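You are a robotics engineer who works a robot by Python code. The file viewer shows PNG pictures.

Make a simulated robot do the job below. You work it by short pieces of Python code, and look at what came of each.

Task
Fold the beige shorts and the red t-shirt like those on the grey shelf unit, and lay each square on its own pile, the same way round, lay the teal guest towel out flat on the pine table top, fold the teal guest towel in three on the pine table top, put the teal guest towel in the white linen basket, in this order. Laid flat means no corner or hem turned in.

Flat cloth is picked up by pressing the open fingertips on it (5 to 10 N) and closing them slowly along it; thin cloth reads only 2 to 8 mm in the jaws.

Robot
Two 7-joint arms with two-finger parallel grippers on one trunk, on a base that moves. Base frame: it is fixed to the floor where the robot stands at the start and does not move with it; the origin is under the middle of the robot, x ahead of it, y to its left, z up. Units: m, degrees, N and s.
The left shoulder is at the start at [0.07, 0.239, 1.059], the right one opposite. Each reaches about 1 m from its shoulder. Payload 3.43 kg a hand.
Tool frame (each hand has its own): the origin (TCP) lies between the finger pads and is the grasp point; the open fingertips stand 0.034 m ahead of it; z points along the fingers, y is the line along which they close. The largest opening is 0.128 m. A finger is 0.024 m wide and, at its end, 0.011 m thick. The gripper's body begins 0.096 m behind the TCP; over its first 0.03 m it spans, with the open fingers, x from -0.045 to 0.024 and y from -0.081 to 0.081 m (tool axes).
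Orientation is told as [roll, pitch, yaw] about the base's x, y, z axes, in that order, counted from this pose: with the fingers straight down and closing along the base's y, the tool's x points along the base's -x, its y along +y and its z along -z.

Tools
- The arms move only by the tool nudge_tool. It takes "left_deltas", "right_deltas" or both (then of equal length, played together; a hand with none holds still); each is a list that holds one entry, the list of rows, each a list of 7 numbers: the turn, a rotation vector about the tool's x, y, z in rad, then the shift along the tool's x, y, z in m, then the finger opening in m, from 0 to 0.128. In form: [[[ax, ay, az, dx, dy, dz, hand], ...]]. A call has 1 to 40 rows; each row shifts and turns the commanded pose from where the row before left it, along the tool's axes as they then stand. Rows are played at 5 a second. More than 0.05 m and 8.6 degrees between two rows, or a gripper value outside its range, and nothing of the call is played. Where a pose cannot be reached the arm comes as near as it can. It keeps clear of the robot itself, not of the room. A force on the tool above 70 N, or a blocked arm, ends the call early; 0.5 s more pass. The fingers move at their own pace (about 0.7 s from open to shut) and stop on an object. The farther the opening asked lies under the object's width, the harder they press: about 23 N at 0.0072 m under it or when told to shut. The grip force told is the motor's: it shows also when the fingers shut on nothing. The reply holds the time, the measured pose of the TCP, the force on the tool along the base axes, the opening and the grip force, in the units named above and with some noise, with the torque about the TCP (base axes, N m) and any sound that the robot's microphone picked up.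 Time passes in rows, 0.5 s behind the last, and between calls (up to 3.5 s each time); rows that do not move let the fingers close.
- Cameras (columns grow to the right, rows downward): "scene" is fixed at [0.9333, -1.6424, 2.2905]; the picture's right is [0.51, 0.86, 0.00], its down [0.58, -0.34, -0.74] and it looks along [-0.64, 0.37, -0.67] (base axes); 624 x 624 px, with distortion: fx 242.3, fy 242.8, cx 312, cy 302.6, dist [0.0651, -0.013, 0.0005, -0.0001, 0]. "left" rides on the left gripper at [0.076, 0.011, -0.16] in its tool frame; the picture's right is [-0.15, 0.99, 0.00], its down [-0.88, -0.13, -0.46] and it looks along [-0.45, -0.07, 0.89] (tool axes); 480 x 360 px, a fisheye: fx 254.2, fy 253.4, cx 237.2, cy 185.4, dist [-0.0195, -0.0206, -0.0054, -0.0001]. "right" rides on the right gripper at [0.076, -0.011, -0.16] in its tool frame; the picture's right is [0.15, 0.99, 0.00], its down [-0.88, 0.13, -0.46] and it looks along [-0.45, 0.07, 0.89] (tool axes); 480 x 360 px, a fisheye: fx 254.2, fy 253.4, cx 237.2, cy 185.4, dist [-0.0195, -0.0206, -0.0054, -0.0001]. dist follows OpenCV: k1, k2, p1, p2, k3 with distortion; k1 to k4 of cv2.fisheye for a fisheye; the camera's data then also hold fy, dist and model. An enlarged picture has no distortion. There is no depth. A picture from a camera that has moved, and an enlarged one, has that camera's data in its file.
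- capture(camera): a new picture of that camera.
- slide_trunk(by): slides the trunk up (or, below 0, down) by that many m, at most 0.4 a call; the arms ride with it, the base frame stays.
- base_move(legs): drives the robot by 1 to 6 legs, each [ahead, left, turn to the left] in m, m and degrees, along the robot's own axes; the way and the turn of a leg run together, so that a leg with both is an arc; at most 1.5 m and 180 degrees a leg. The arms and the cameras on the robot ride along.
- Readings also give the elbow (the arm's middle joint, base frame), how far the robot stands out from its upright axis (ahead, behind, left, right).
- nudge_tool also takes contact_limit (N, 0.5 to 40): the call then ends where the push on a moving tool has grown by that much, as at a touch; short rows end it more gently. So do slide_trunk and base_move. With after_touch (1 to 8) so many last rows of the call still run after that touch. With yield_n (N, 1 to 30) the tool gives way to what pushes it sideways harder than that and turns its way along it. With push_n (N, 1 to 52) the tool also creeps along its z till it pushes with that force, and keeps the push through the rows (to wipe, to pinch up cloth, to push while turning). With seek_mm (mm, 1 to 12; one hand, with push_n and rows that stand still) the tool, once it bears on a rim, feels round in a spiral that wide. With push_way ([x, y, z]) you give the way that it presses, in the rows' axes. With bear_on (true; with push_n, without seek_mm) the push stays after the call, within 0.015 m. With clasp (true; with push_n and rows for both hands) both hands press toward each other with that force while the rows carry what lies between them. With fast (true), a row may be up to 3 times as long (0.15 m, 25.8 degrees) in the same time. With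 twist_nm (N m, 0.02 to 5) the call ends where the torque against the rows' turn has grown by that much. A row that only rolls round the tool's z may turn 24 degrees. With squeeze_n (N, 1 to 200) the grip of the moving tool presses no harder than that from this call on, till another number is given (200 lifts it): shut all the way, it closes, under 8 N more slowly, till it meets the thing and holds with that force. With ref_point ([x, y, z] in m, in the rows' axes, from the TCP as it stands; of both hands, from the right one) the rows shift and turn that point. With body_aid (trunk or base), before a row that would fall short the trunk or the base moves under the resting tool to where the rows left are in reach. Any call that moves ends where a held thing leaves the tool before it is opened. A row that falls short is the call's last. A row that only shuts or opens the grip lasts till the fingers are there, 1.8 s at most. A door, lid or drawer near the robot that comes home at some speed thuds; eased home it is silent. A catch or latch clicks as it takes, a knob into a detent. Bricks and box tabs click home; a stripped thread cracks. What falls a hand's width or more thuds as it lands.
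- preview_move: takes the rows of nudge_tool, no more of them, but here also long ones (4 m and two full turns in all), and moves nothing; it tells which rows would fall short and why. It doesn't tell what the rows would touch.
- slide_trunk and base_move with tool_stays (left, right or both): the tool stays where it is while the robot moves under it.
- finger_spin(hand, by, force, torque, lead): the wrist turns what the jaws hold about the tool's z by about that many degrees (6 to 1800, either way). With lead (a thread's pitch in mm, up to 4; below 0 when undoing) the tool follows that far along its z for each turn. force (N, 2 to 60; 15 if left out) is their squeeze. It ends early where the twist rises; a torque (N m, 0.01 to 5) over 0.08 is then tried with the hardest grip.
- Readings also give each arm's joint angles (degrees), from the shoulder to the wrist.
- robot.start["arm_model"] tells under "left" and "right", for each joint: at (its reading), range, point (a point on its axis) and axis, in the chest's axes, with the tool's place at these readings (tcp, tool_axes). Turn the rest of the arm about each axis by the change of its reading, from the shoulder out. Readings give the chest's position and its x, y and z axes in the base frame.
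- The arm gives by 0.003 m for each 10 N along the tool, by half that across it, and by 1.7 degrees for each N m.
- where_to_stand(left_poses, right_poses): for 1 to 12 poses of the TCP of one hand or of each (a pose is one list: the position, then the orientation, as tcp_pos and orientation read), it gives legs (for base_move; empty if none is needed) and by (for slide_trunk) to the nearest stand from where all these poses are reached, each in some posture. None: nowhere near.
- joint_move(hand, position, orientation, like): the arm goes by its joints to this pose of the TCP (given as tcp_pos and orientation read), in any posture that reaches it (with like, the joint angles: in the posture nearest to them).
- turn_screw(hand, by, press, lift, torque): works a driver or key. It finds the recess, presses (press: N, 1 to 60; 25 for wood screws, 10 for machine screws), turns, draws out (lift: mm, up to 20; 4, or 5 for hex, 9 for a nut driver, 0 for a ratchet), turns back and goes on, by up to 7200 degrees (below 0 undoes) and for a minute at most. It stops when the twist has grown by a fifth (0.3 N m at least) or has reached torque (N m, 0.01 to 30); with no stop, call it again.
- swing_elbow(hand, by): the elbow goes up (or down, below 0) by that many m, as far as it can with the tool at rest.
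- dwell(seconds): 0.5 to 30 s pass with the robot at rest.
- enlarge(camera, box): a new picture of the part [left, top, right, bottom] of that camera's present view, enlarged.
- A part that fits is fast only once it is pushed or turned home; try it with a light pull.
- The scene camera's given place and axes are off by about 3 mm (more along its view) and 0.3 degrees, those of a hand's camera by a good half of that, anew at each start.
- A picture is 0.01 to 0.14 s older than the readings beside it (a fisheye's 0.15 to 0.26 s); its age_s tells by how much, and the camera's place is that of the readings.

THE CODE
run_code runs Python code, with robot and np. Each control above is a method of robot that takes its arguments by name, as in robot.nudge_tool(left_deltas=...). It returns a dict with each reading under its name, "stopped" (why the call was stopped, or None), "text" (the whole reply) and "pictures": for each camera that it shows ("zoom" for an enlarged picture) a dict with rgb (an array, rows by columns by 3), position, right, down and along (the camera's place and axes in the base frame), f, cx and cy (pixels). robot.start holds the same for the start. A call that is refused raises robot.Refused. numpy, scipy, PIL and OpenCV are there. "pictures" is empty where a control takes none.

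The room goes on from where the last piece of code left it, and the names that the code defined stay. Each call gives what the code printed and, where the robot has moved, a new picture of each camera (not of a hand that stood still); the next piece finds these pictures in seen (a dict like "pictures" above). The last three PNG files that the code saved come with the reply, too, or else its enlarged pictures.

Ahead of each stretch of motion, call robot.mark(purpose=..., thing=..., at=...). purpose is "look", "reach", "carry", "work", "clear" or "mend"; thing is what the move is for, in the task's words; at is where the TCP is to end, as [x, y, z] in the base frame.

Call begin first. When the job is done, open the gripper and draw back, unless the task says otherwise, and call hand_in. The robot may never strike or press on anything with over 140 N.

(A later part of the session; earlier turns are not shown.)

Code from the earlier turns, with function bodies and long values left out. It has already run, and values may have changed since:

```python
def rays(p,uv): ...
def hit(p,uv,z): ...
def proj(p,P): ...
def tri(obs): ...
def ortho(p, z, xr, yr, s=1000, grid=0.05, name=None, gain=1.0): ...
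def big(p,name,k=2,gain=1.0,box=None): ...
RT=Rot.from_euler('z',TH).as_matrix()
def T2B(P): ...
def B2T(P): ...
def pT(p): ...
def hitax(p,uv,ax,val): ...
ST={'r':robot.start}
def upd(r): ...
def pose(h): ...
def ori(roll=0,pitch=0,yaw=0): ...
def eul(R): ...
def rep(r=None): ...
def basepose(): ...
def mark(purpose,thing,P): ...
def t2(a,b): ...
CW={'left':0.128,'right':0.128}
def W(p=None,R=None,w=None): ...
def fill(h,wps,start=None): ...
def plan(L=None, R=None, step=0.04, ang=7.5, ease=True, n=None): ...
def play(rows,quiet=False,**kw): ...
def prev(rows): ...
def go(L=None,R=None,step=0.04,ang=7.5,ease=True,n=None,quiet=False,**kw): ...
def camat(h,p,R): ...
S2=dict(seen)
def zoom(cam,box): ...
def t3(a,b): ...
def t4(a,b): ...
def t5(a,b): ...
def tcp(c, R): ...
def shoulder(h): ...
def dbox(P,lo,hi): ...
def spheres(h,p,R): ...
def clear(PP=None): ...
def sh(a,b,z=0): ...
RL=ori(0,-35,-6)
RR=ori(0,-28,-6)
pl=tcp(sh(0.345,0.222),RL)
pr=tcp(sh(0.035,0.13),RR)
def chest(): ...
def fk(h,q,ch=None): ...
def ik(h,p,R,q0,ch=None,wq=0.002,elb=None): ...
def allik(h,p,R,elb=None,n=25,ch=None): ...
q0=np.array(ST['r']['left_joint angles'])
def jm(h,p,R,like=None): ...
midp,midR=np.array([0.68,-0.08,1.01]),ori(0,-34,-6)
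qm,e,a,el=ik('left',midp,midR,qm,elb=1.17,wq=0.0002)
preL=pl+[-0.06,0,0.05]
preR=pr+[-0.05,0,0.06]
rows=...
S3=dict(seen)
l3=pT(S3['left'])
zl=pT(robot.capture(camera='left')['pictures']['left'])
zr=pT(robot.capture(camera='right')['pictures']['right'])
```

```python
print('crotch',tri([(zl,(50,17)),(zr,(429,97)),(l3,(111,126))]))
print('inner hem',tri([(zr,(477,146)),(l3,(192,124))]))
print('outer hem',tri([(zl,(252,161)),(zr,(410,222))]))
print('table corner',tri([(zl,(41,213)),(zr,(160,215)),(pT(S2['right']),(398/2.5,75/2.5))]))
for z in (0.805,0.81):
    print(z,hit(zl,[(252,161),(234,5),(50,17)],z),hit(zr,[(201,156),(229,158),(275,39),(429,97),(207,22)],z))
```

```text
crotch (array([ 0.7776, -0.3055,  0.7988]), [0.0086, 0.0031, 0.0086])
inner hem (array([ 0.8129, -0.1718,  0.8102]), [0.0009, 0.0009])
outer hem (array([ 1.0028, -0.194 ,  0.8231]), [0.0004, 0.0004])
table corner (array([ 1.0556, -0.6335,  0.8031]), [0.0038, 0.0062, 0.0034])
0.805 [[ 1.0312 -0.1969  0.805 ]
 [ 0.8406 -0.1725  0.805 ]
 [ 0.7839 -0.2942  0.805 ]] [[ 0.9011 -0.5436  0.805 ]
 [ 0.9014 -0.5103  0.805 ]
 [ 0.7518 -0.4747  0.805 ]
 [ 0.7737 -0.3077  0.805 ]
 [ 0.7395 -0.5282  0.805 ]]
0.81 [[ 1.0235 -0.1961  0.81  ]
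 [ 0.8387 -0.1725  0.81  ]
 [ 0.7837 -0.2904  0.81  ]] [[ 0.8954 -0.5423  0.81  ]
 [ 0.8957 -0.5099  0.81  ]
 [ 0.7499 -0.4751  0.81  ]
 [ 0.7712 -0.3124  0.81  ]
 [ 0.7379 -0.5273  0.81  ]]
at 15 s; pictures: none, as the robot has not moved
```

```python
ZT=0.804
A0=np.array([0.746,-0.528]); aa=np.array([0.113,0.9936]); bb=np.array([0.9936,-0.113])
RL=ori(0,-33,-6.5); RR=ori(0,-30,-6.5)
pl=tcp(sh(0.330,0.216,0.012),RL); pr=tcp(sh(0.033,0.128,0.012),RR)
rows=plan([W(pl+[-0.012,0,0.018],RL),W(pl)],[W(pr+[-0.012,0,0.018],RR),W(pr)],step=0.025); clear()
play(rows)
def pinch(hs,f=7,n0=5,n1=8,**kw):
    R=pose(hs[0])[1]; way=np.mean([pose(h)[1].T@np.array([0,0,-1.]) for h in hs],0); way/=np.linalg.norm(way)
    rows={h:[[0,0,0,0,0,0,CW[h]]]*n0+[[0,0,0,0,0,0,float(w)] for w in np.linspace(CW[h],0,n1+1)[1:]]+[[0,0,0,0,0,0,0.0]] for h in hs}
    return play(rows,push_n=f,push_way=[float(x) for x in way],**kw)
mark('work','beige shorts',pl)
r=pinch(['left','right'])
for h in ('left','right'):
    p,R=pose(h); print(h,'tip',p+(p-tcp(p,R)))
```

```text
clear left wallshelf 0.017 back 0.078 side 0.827 table 0.108  wrist dist 0.64..0.71
 clear right wallshelf 0.032 back 0.190 side 1.127 table 0.112  wrist dist 0.54..0.58
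  >> left joints allow a turn about the tool's z of: [30.0, -330.0] | right joints allow a turn about the tool's z of: [330.0, -60.0]
t 16.1 stopped: None
  left P [ 0.9892 -0.2239  0.851 ] rpy [ -0.1 -33.   -6.3] F [ 0.8 -0.4 -1.2] w 0.05 gf 0.1 elb [0.6  0.01 1.06] q [90.1, 8.6, -91.3, 54.2, -111.7, 63.8, -135.3]
  right P [ 0.8703 -0.5088  0.8516] rpy [  0.1 -30.   -6.6] F [ 1.2  0.3 -1. ] w 0.05 gf 0.0 elb [ 0.52 -0.75  1.08] q [95.0, 38.9, -97.5, 92.8, -113.8, 71.3, -114.2]
  >> left joints allow a turn about the tool's z of: [30.0, -330.0] | right joints allow a turn about the tool's z of: [330.0, -60.0]
t 20.5 stopped: None
  left P [ 0.9893 -0.2249  0.8375] rpy [ -0.5 -33.1  -6.2] F [-0.8 -2.2  7.2] w 0.0093 gf 19.8 elb [0.6  0.01 1.05] q [89.0, 8.2, -91.7, 53.3, -112.1, 62.5, -135.3]
  right P [ 0.8701 -0.5072  0.838 ] rpy [  0.3 -30.2  -6.6] F [1.6 1.6 6.3] w 0.0087 gf 22.0 elb [ 0.52 -0.74  1.08] q [93.6, 38.7, -97.8, 92.5, -115.0, 70.1, -113.8]
left tip [ 0.9977 -0.2261  0.8025]
right tip [ 0.8768 -0.5078  0.8026]
at 21 s; pictures: scene, right, left
```

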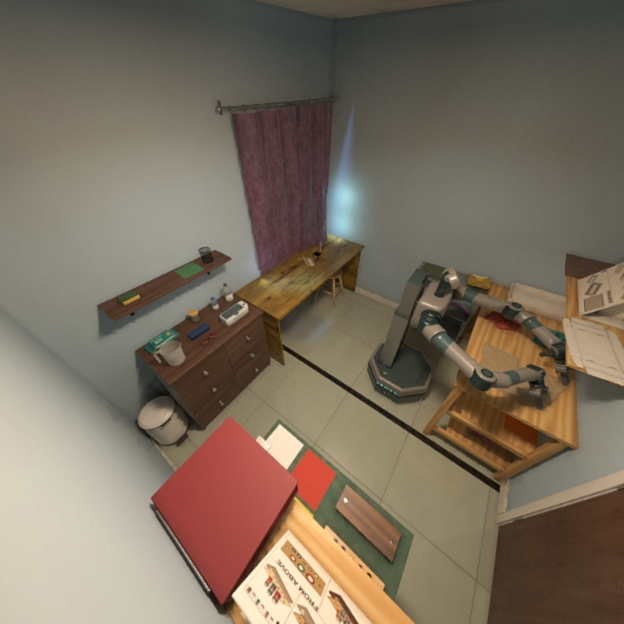

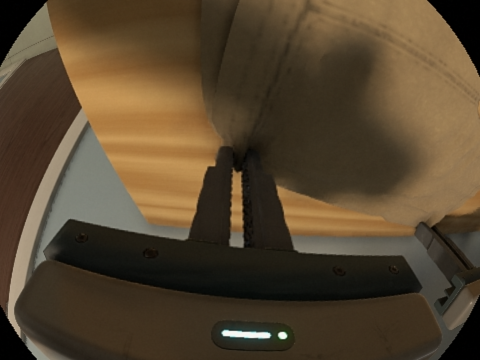

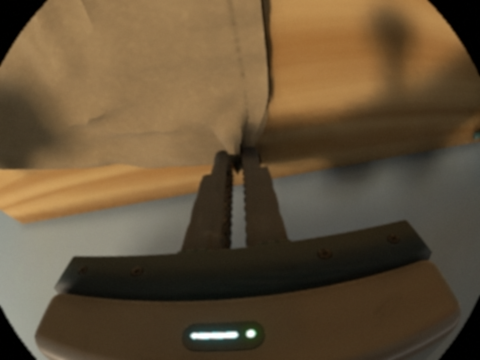

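```python
ZT=0.802
def tip(h):
    p,R=pose(h); return p+(p-tcp(p,R))
def arcw(a,r,phis,pitches,k=0.8,z0=0.0):
    out=[]
    for ph,pt in zip(phis,pitches):
        R=ori(0,pt,-6.5); ph=np.radians(ph)
        out.append(W(tcp(sh(a,r*np.cos(ph),z0+k*r*np.sin(ph)),R),R))
    return out
phis=[20,45,70,95,120,140]
rows=plan(arcw(0.323,0.212,phis,[-41,-50,-50,-46,-42,-40]),arcw(0.038,0.126,phis,[-34,-39,-42,-42,-41,-40]),step=0.028); clear(); r=prev(rows)
if 'short' not in r['text']:
    mark('work','beige shorts',plan.last['left'][0][-1])
    play(rows)
    zs=zoom('scene',[465,320,585,420]); big(zs,'zs.png',1.5,1.2)
```

```text
clear left wallshelf 0.019 back 0.078 side 0.815 table 0.096  wrist dist 0.33..0.72
 clear right wallshelf 0.054 back 0.191 side 1.106 table 0.100  wrist dist 0.33..0.58
18 rows: every row is in reach
  >> left joints allow a turn about the tool's z of: [130.0, -250.0] | right joints allow a turn about the tool's z of: [270.0, -120.0]
t 24.6 stopped: None
  left P [ 0.6088 -0.1867  0.9411] rpy [  0.  -39.8  -6.4] F [ 1.8 -2.2 -2.1] w 0.0083 gf 17.1 elb [0.55 0.15 1.14] q [102.0, 28.7, -89.2, 141.2, -116.8, 96.9, -75.2]
  right P [ 0.642  -0.4786  0.8967] rpy [ -0.  -39.9  -6.3] F [ 2.4  1.7 -1.5] w 0.0083 gf 20.6 elb [ 0.48 -0.8   1.1 ] q [98.9, 48.1, -96.3, 142.2, -125.6, 93.0, -79.5]
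at 25 s; pictures: scene, right, left, zs.png
```

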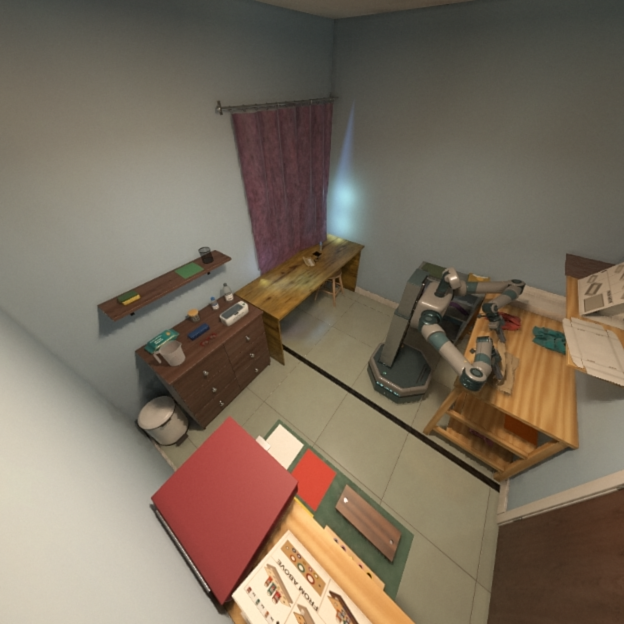

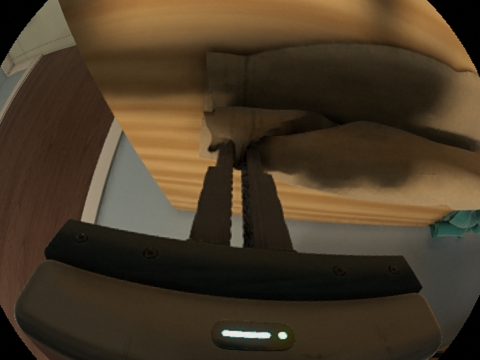

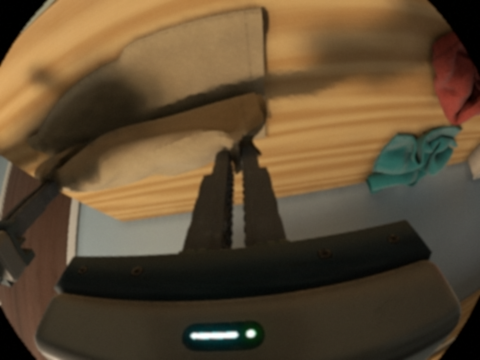

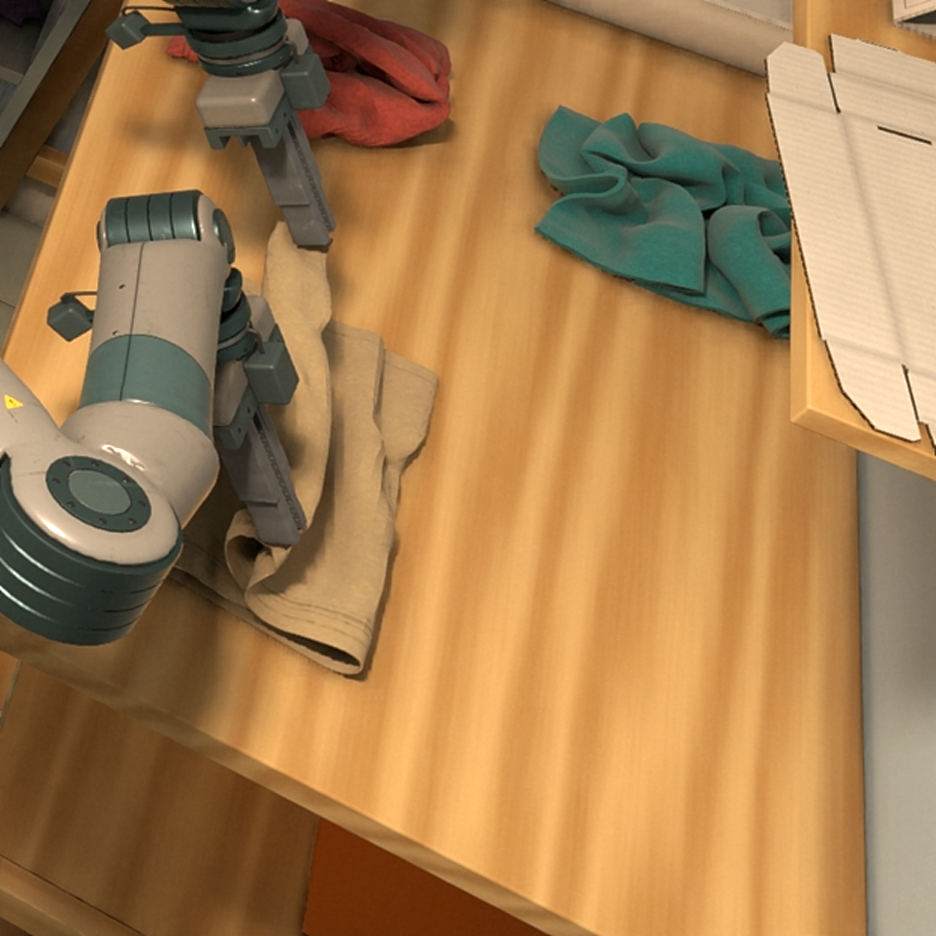

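```python
ortho(zs,0.808,(0.45,0.95),(-0.62,-0.05),s=1600,grid=0.05,name='o1.png',gain=1.2);
zl=zoom('left',[100,0,330,190]); big(zl,'zl.png',2,1.6)
zr=zoom('right',[170,30,400,210]); big(zr,'zr.png',2,1.8)
```

```text
at 25 s; pictures: o1.png, zl.png, zr.png
```

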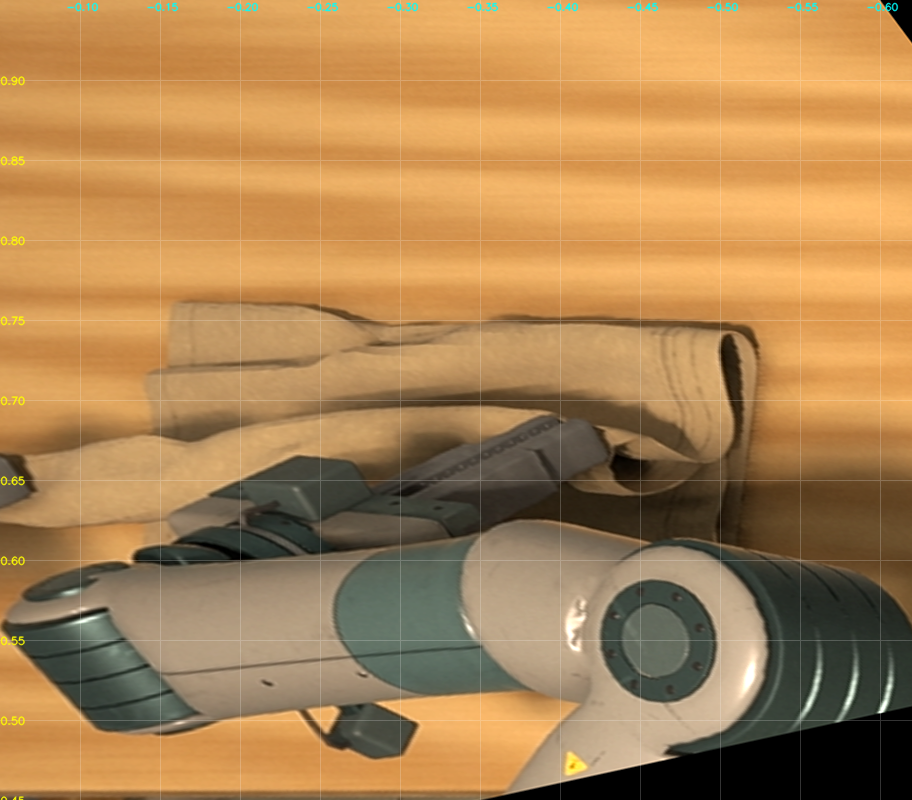

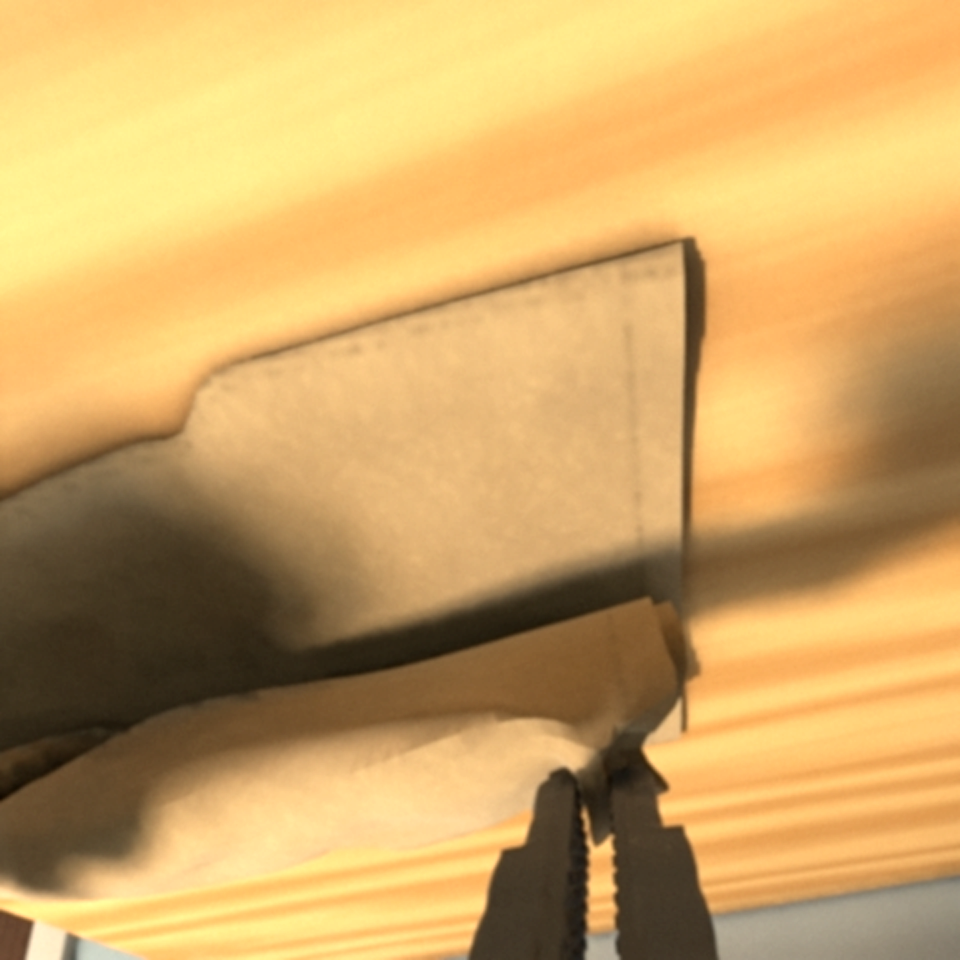

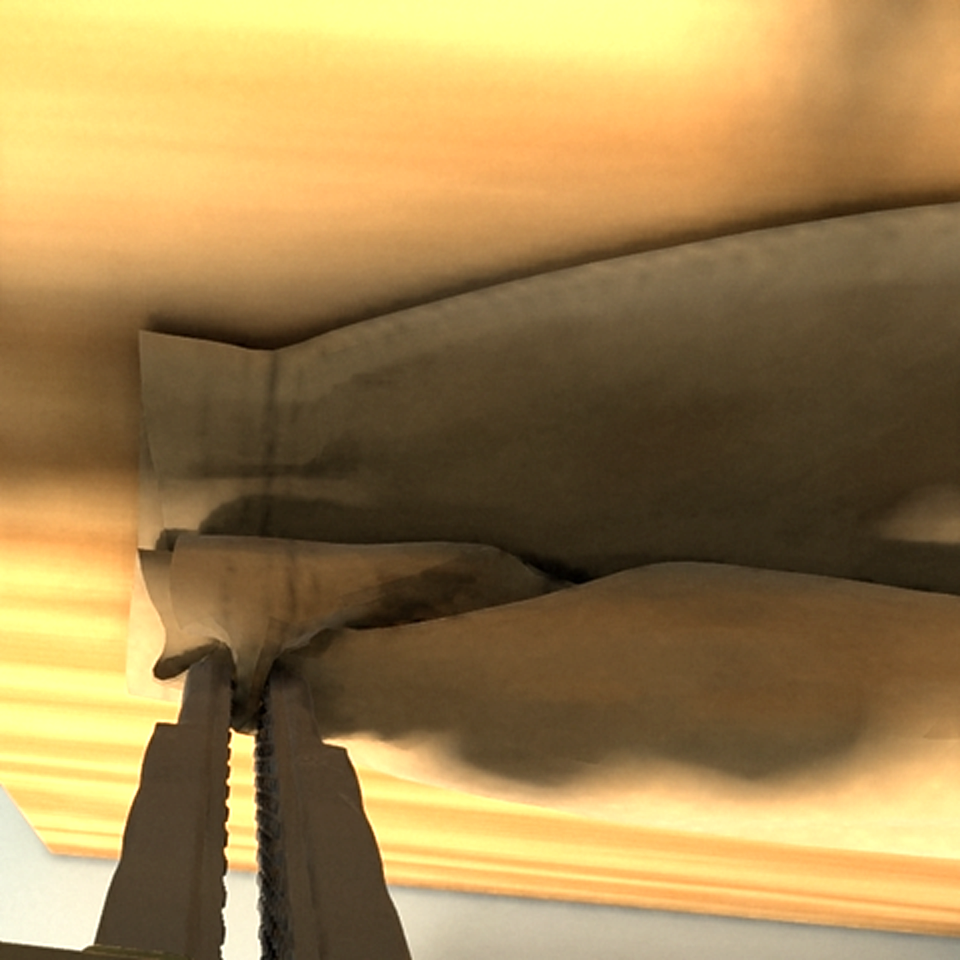

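```python
mark('mend','beige shorts',pose('left')[0])
r=upd(robot.slide_trunk(by=0.17,tool_stays='both')); rep(r)
def tw(c,R,w=None): return W(tcp(c,R),R,w)
def o6(p): return ori(0,p,-6.5)
Lw=[tw(sh(0.325,-0.07,0.165),o6(-45)),tw(sh(0.325,0.025,0.195),o6(-50))]
Rw=[tw(sh(0.038,-0.04,0.10),o6(-44)),tw(sh(0.038,0.02,0.105),o6(-48))]
rows=plan(Lw,Rw,step=0.03); clear(); r=prev(rows)
if 'short' not in r['text']:
    mark('mend','beige shorts',Lw[-1][0])
    play(rows)
    zs=zoom('scene',[465,320,585,420]); big(zs,'zs.png',1.5,1.2)
```

```text
t 28.0 stopped: None
  left P [ 0.6098 -0.1866  0.9402] rpy [  0.1 -39.8  -6.4] F [ 1.1 -1.8 -2.3] w 0.0083 gf 17.3 elb [0.56 0.15 1.18] q [84.6, 27.3, -106.3, 139.2, -145.4, 94.6, -71.2]
  right P [ 0.642  -0.4787  0.896 ] rpy [ -0.  -39.9  -6.3] F [ 2.4  1.6 -2.6] w 0.0083 gf 20.4 elb [ 0.48 -0.79  1.17] q [80.7, 46.0, -109.5, 136.6, -153.3, 87.2, -73.6]
 clear left wallshelf 0.037 back 0.306 side 0.815 table 0.181  wrist dist 0.34..0.47
 clear right wallshelf 0.120 back 0.339 side 1.107 table 0.136  wrist dist 0.36..0.43
8 rows: every row is in reach
  >> left joints allow a turn about the tool's z of: [120.0, -300.0] | right joints allow a turn about the tool's z of: [290.0, -120.0]
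t 30.8 stopped: None
  left P [ 0.7883 -0.2069  1.0277] rpy [  0.3 -49.8  -6.6] F [ 0.4 -0.7 -3.3] w 0.0083 gf 17.5 elb [0.56 0.14 1.24] q [92.5, 27.2, -100.7, 116.0, -143.2, 78.2, -87.6]
  right P [ 0.7531 -0.4909  0.939 ] rpy [ -0.1 -47.8  -6.8] F [ 2.7  1.5 -2.4] w 0.0083 gf 20.7 elb [ 0.49 -0.78  1.19] q [84.8, 45.4, -106.0, 123.6, -153.5, 78.8, -81.1]
at 31 s; pictures: scene, right, left, zs.png
```

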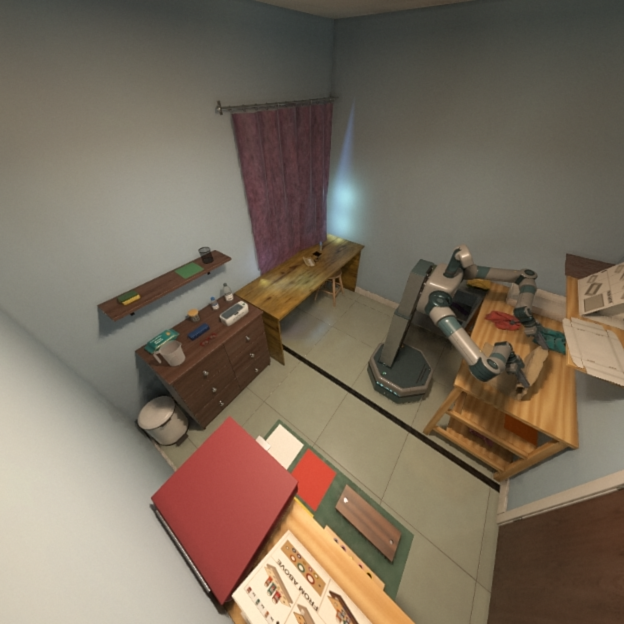

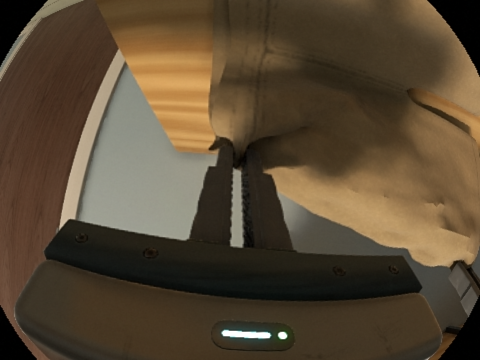

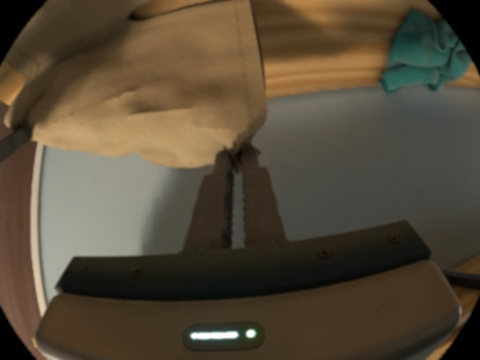

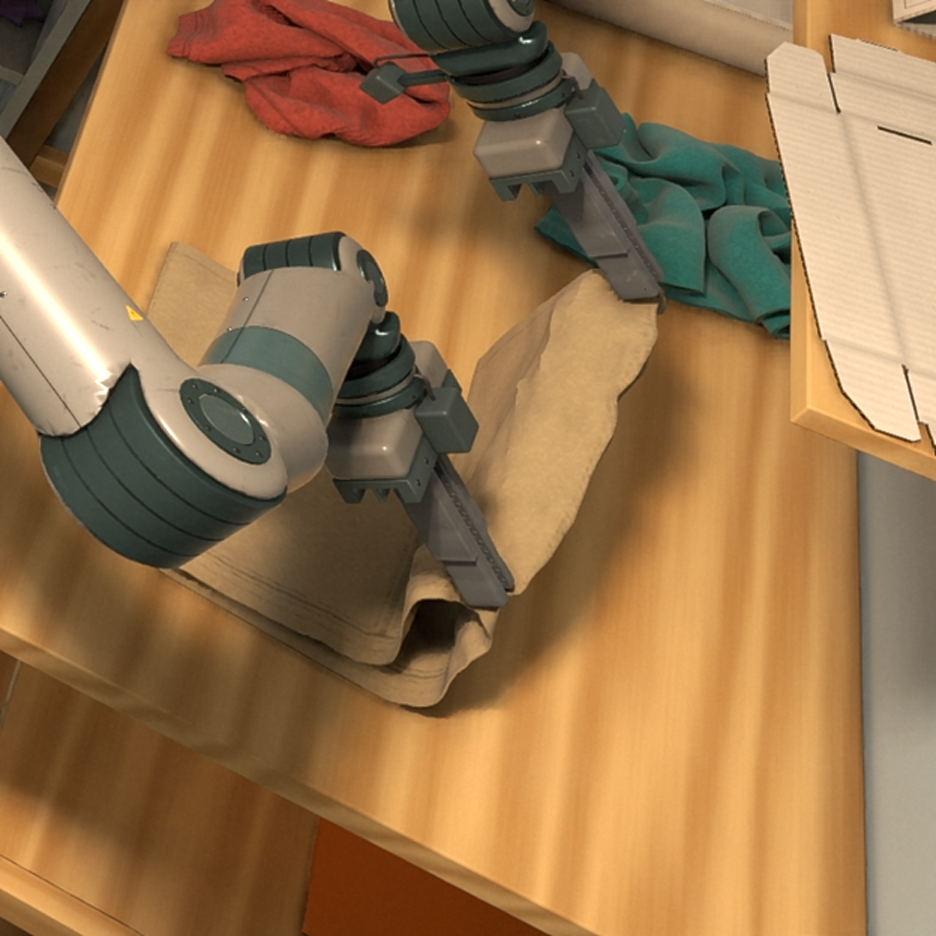

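```python
Lw=[tw(sh(0.325,-0.09,0.105),o6(-52)),tw(sh(0.325,-0.205,0.028),o6(-50))]
Rw=[tw(sh(0.036,-0.055,0.068),o6(-50)),tw(sh(0.036,-0.122,0.028),o6(-50))]
rows=plan(Lw,Rw,step=0.025); clear(); r=prev(rows)
if 'short' not in r['text']:
    mark('work','beige shorts',Lw[-1][0])
    play(rows)
    zs=zoom('scene',[465,320,585,420]); big(zs,'zs.png',1.5,1.2)
    ortho(zs,0.808,(0.45,0.95),(-0.62,-0.05),s=1600,grid=0.05,name='o1.png',gain=1.2);
```

```text
clear left wallshelf 0.037 back 0.306 side 0.806 table 0.092  wrist dist 0.33..0.47
 clear right wallshelf 0.119 back 0.338 side 1.102 table 0.074  wrist dist 0.34..0.43
13 rows: right hand would fall short: row 9, 11 (row 9: joint 3, 5 at its end (1 is at the shoulder); short by 0.008 m and 1.0 degrees; another posture of the arm reaches the last pose; with body_aid the robot looks for a place from which the rows are in reach)
at 31 s; pictures: scene
```

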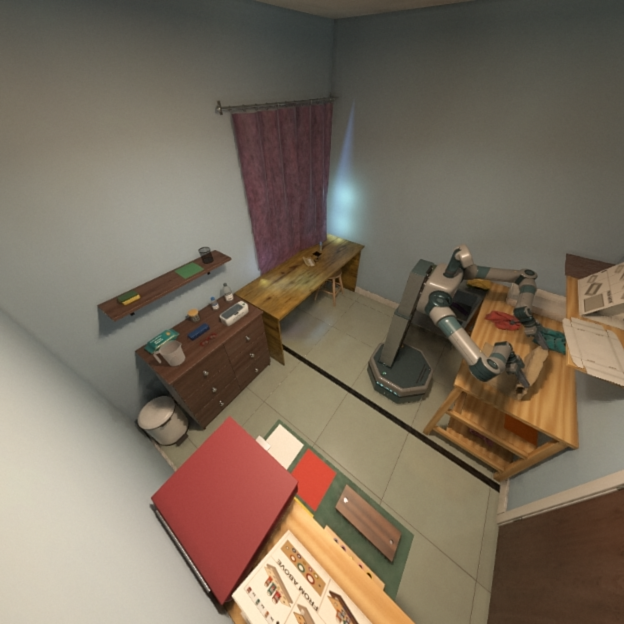

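```python
for pt in (-45,-42,-38):
    Lw=[tw(sh(0.325,-0.09,0.105),o6(-50)),tw(sh(0.325,-0.205,0.028),o6(-48))]
    Rw=[tw(sh(0.036,-0.055,0.068),o6(pt-1)),tw(sh(0.036,-0.122,0.028),o6(pt))]
    rows=plan(Lw,Rw,step=0.025); r=prev(rows)
    if 'short' not in r['text']: break
if 'short' not in r['text']:
    mark('work','beige shorts',Lw[-1][0])
    play(rows)
    zs=zoom('scene',[465,320,585,420]); big(zs,'zs.png',1.5,1.2)
    ortho(zs,0.808,(0.45,0.95),(-0.62,-0.05),s=1600,grid=0.05,name='o1.png',gain=1.2);
```

```text
13 rows: every row is in reach
  >> left joints allow a turn about the tool's z of: [140.0, -200.0] | right joints allow a turn about the tool's z of: [210.0, -130.0]
t 34.5 stopped: None
  left P [ 0.5627 -0.1795  0.8612] rpy [ -0.2 -48.3  -6.6] F [ 2.1 -3.2 -1.9] w 0.0083 gf 18.0 elb [ 0.6  -0.    1.23] q [93.5, 5.3, -145.5, 140.8, -164.0, 96.5, -30.6]
  right P [ 0.6139 -0.4766  0.8631] rpy [ -0.2 -44.6  -6.3] F [ 2.6  4.1 -2.6] w 0.0083 gf 20.3 elb [ 0.56 -0.68  1.26] q [98.3, 27.3, -147.1, 138.7, -164.2, 84.6, -38.1]
at 34 s; pictures: scene, right, left, zs.png, o1.png
```

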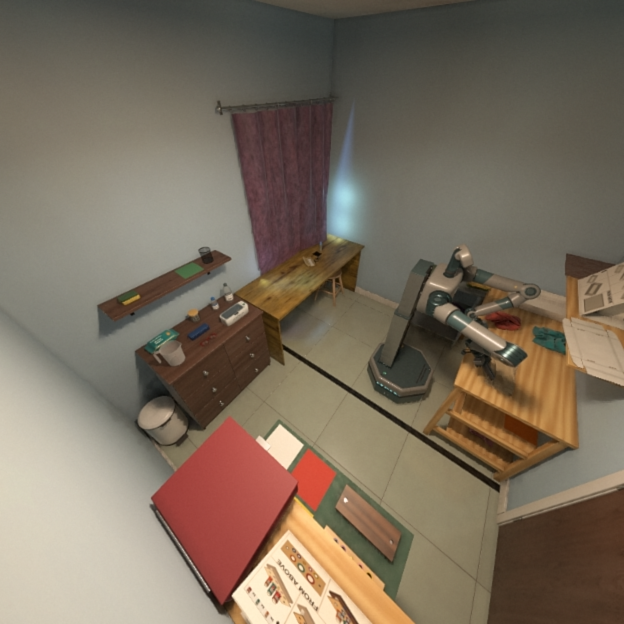

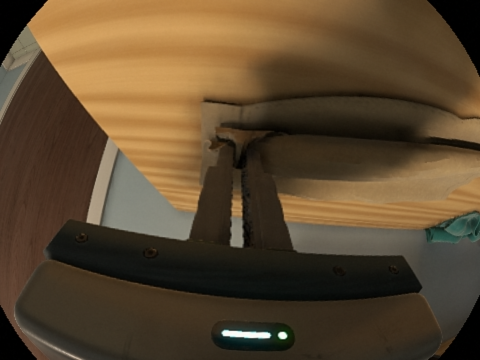

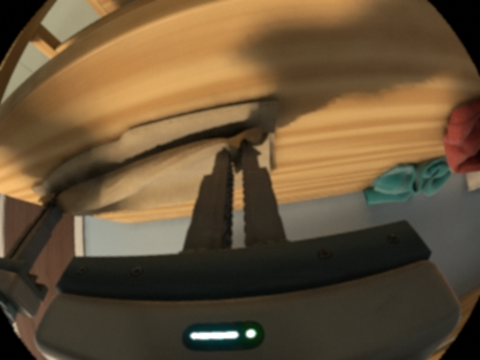

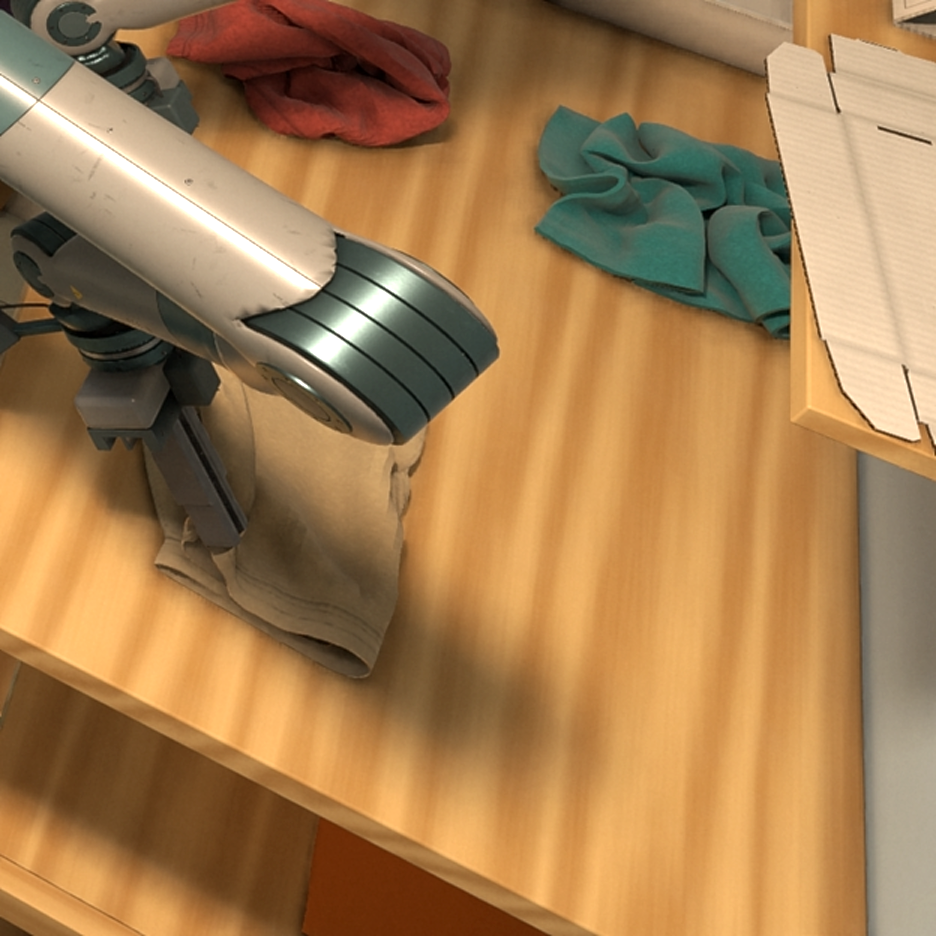

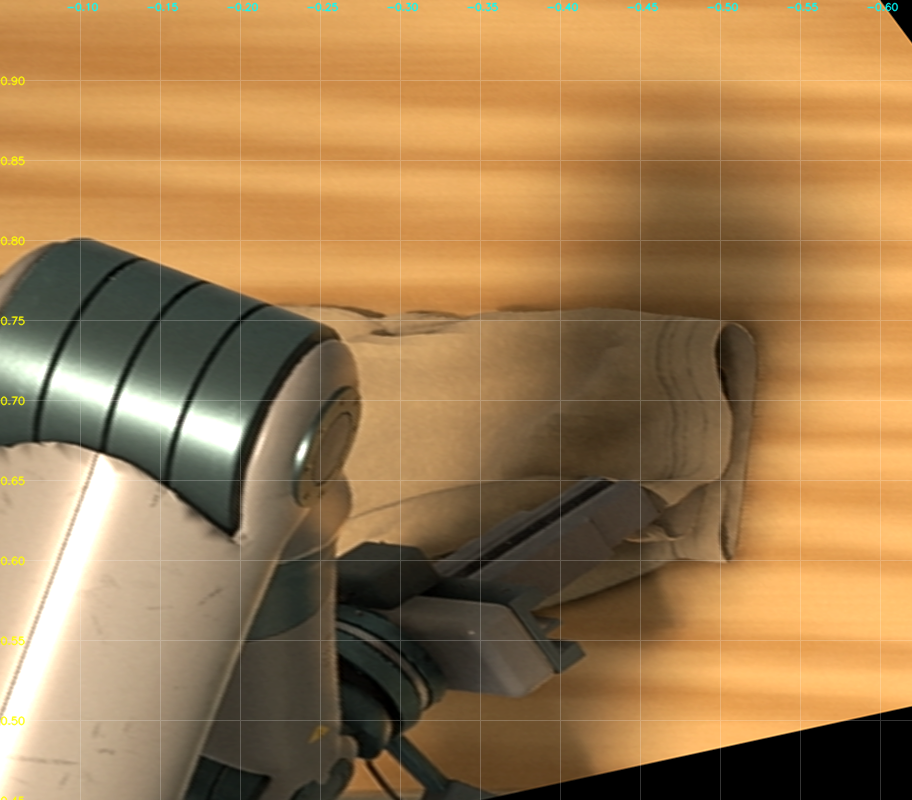

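```python
tl,tr=tip('left'),tip('right')
Lw=[tw(tl+[-0.004,0,0.004],o6(-47),0.04),tw(tl+[-0.02,0.0,0.05],o6(-35),0.06),tw(tl+[0.0,0.02,0.13],o6(-15),0.06)]
Rw=[tw(tr+[-0.004,0,0.004],o6(-44),0.04),tw(tr+[-0.02,0.0,0.05],o6(-33),0.06),tw(tr+[-0.03,0.0,0.13],o6(-15),0.06)]
rows=plan(Lw,Rw,step=0.03)
for h in rows: rows[h]=[[0,0,0,0,0,0,0.02],[0,0,0,0,0,0,0.035]]+[x[:6]+[max(x[6],0.04)] for x in rows[h]]
r=prev(rows)
if 'short' not in r['text']:
    mark('clear','beige shorts',Lw[-1][0])
    play(rows)
    zs=zoom('scene',[465,320,585,420]); big(zs,'zs.png',1.5,1.2)
    zl=pT(robot.capture(camera='left')['pictures']['left']); zr=pT(robot.capture(camera='right')['pictures']['right'])
    ortho(zl,0.812,(0.45,0.85),(-0.6,-0.05),s=1600,grid=0.05,name='o1.png',gain=1.3);
    ortho(zr,0.812,(0.45,0.85),(-0.6,-0.05),s=1600,grid=0.05,name='o2.png',gain=1.3);
```

```text
8 rows: left hand would fall short: row 5 (row 5: joint 4 at its end (1 is at the shoulder); short by 0.031 m and 7.0 degrees; another posture of the arm reaches the last pose; with body_aid the robot looks for a place from which the rows are in reach)
at 34 s; pictures: scene
```

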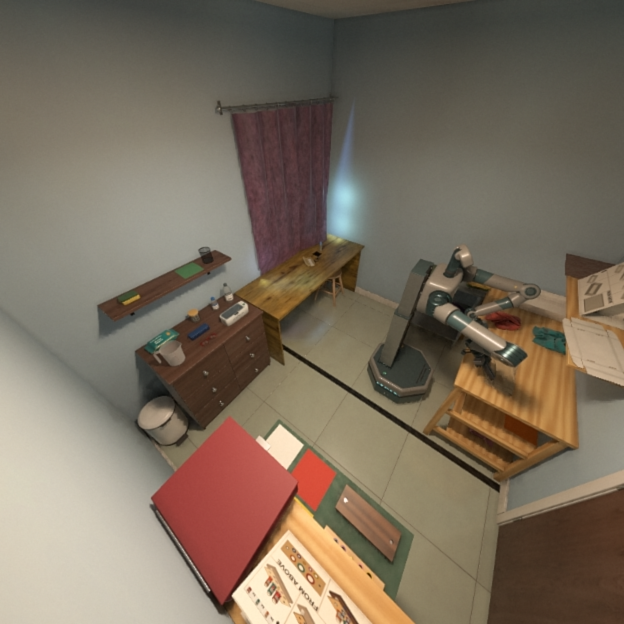

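```python
Lw=[tw(tl+[-0.006,0,0.015],o6(-36),0.04),tw(tl+[-0.008,0.0,0.05],o6(-20),0.06),tw(tl+[0.0,0.02,0.12],o6(-5),0.06)]
Rw=[tw(tr+[-0.006,0,0.015],o6(-36),0.04),tw(tr+[-0.015,0.0,0.05],o6(-22),0.06),tw(tr+[0.0,0.0,0.12],o6(-8),0.06)]
rows=plan(Lw,Rw,step=0.03)
for h in rows: rows[h]=[[0,0,0,0,0,0,0.02],[0,0,0,0,0,0,0.035]]+[x[:6]+[max(x[6],0.04)] for x in rows[h]]
r=prev(rows)
def look2(xr,yr,z=0.812,s=1600,g=1.3):
    global zl,zr
    zl=pT(robot.capture(camera='left')['pictures']['left']); zr=pT(robot.capture(camera='right')['pictures']['right'])
    ortho(zl,z,xr,yr,s=s,name='o1.png',gain=g); ortho(zr,z,xr,yr,s=s,name='o2.png',gain=g)
if 'short' not in r['text']:
    mark('clear','beige shorts',Lw[-1][0])
    play(rows)
    zs=zoom('scene',[465,320,585,420]); big(zs,'zs.png',1.5,1.2)
    look2((0.45,0.85),(-0.6,-0.05))
```

```text
10 rows: every row is in reach
  >> left joints allow a turn about the tool's z of: [80.0, -260.0] | right joints allow a turn about the tool's z of: [260.0, -70.0]
t 47.1 stopped: None
  left P [ 0.5834 -0.1618  0.9845] rpy [ 0.1 -5.  -6.7] F [ 0.2 -0.2 -0.8] w 0.0603 gf 0.1 elb [0.54 0.14 1.38] q [115.1, 25.7, -121.9, 126.2, -88.3, 60.7, -91.6]
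  right P [ 0.6345 -0.4794  0.9849] rpy [ 0.3 -8.2 -6.8] F [ 0.2 -0.1 -0.9] w 0.0602 gf 0.0 elb [ 0.48 -0.77  1.34] q [112.7, 42.6, -121.3, 123.4, -93.1, 67.1, -94.7]
at 47 s; pictures: scene, right, left, zs.png, o1.png, o2.png
```

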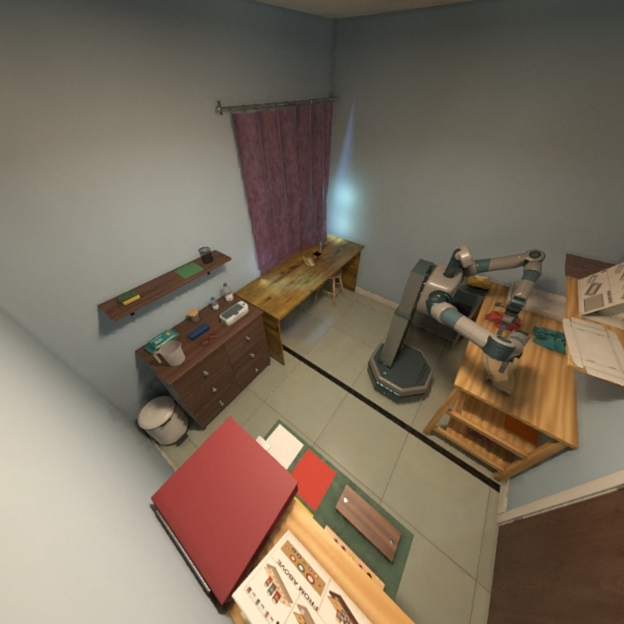

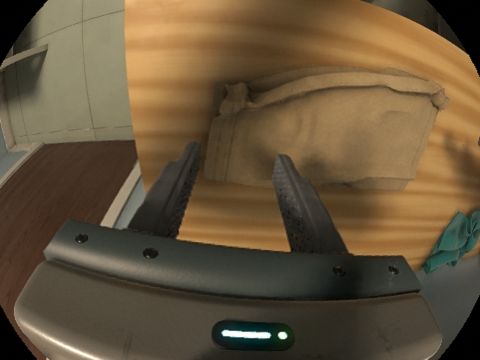

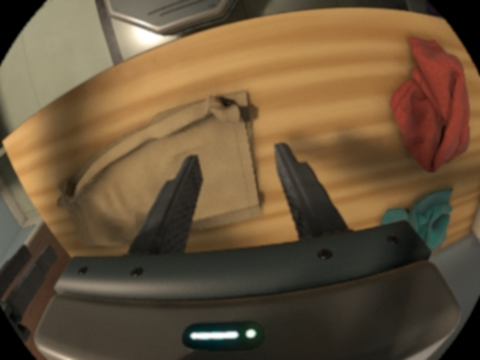

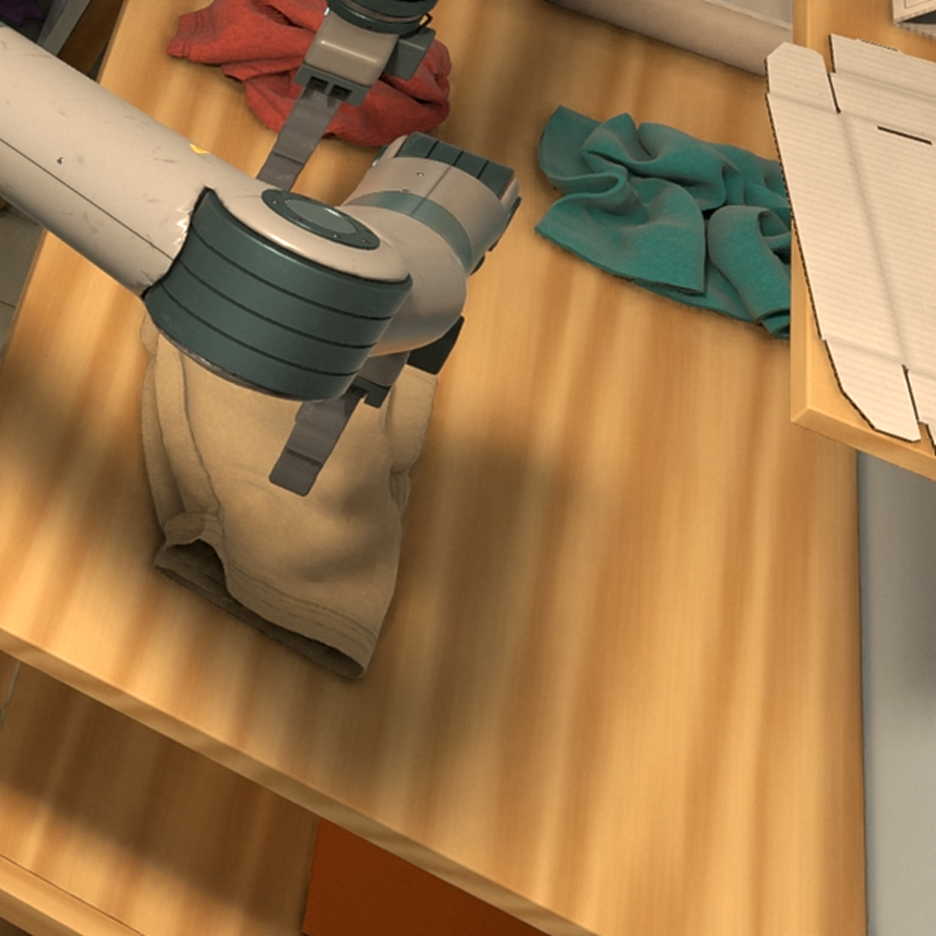

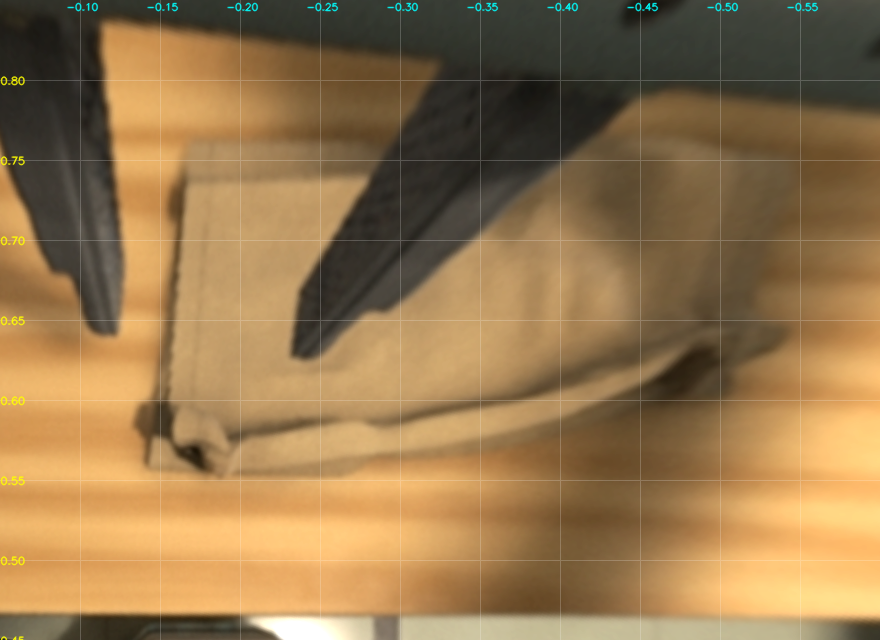

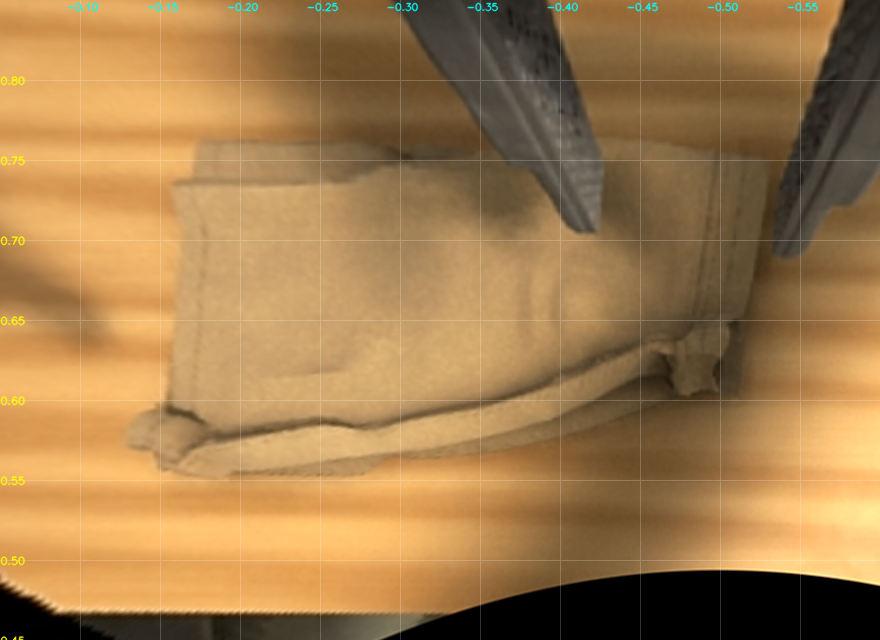

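```python
a=zoom('right',[195,50,330,185]); big(a,'a.png',2,1.6)
b=zoom('left',[130,70,280,220]); big(b,'b.png',2,1.5)
c=zoom('right',[330,50,465,185]); big(c,'c.png',2,1.6)
```

```text
at 47 s; pictures: a.png, b.png, c.png
```

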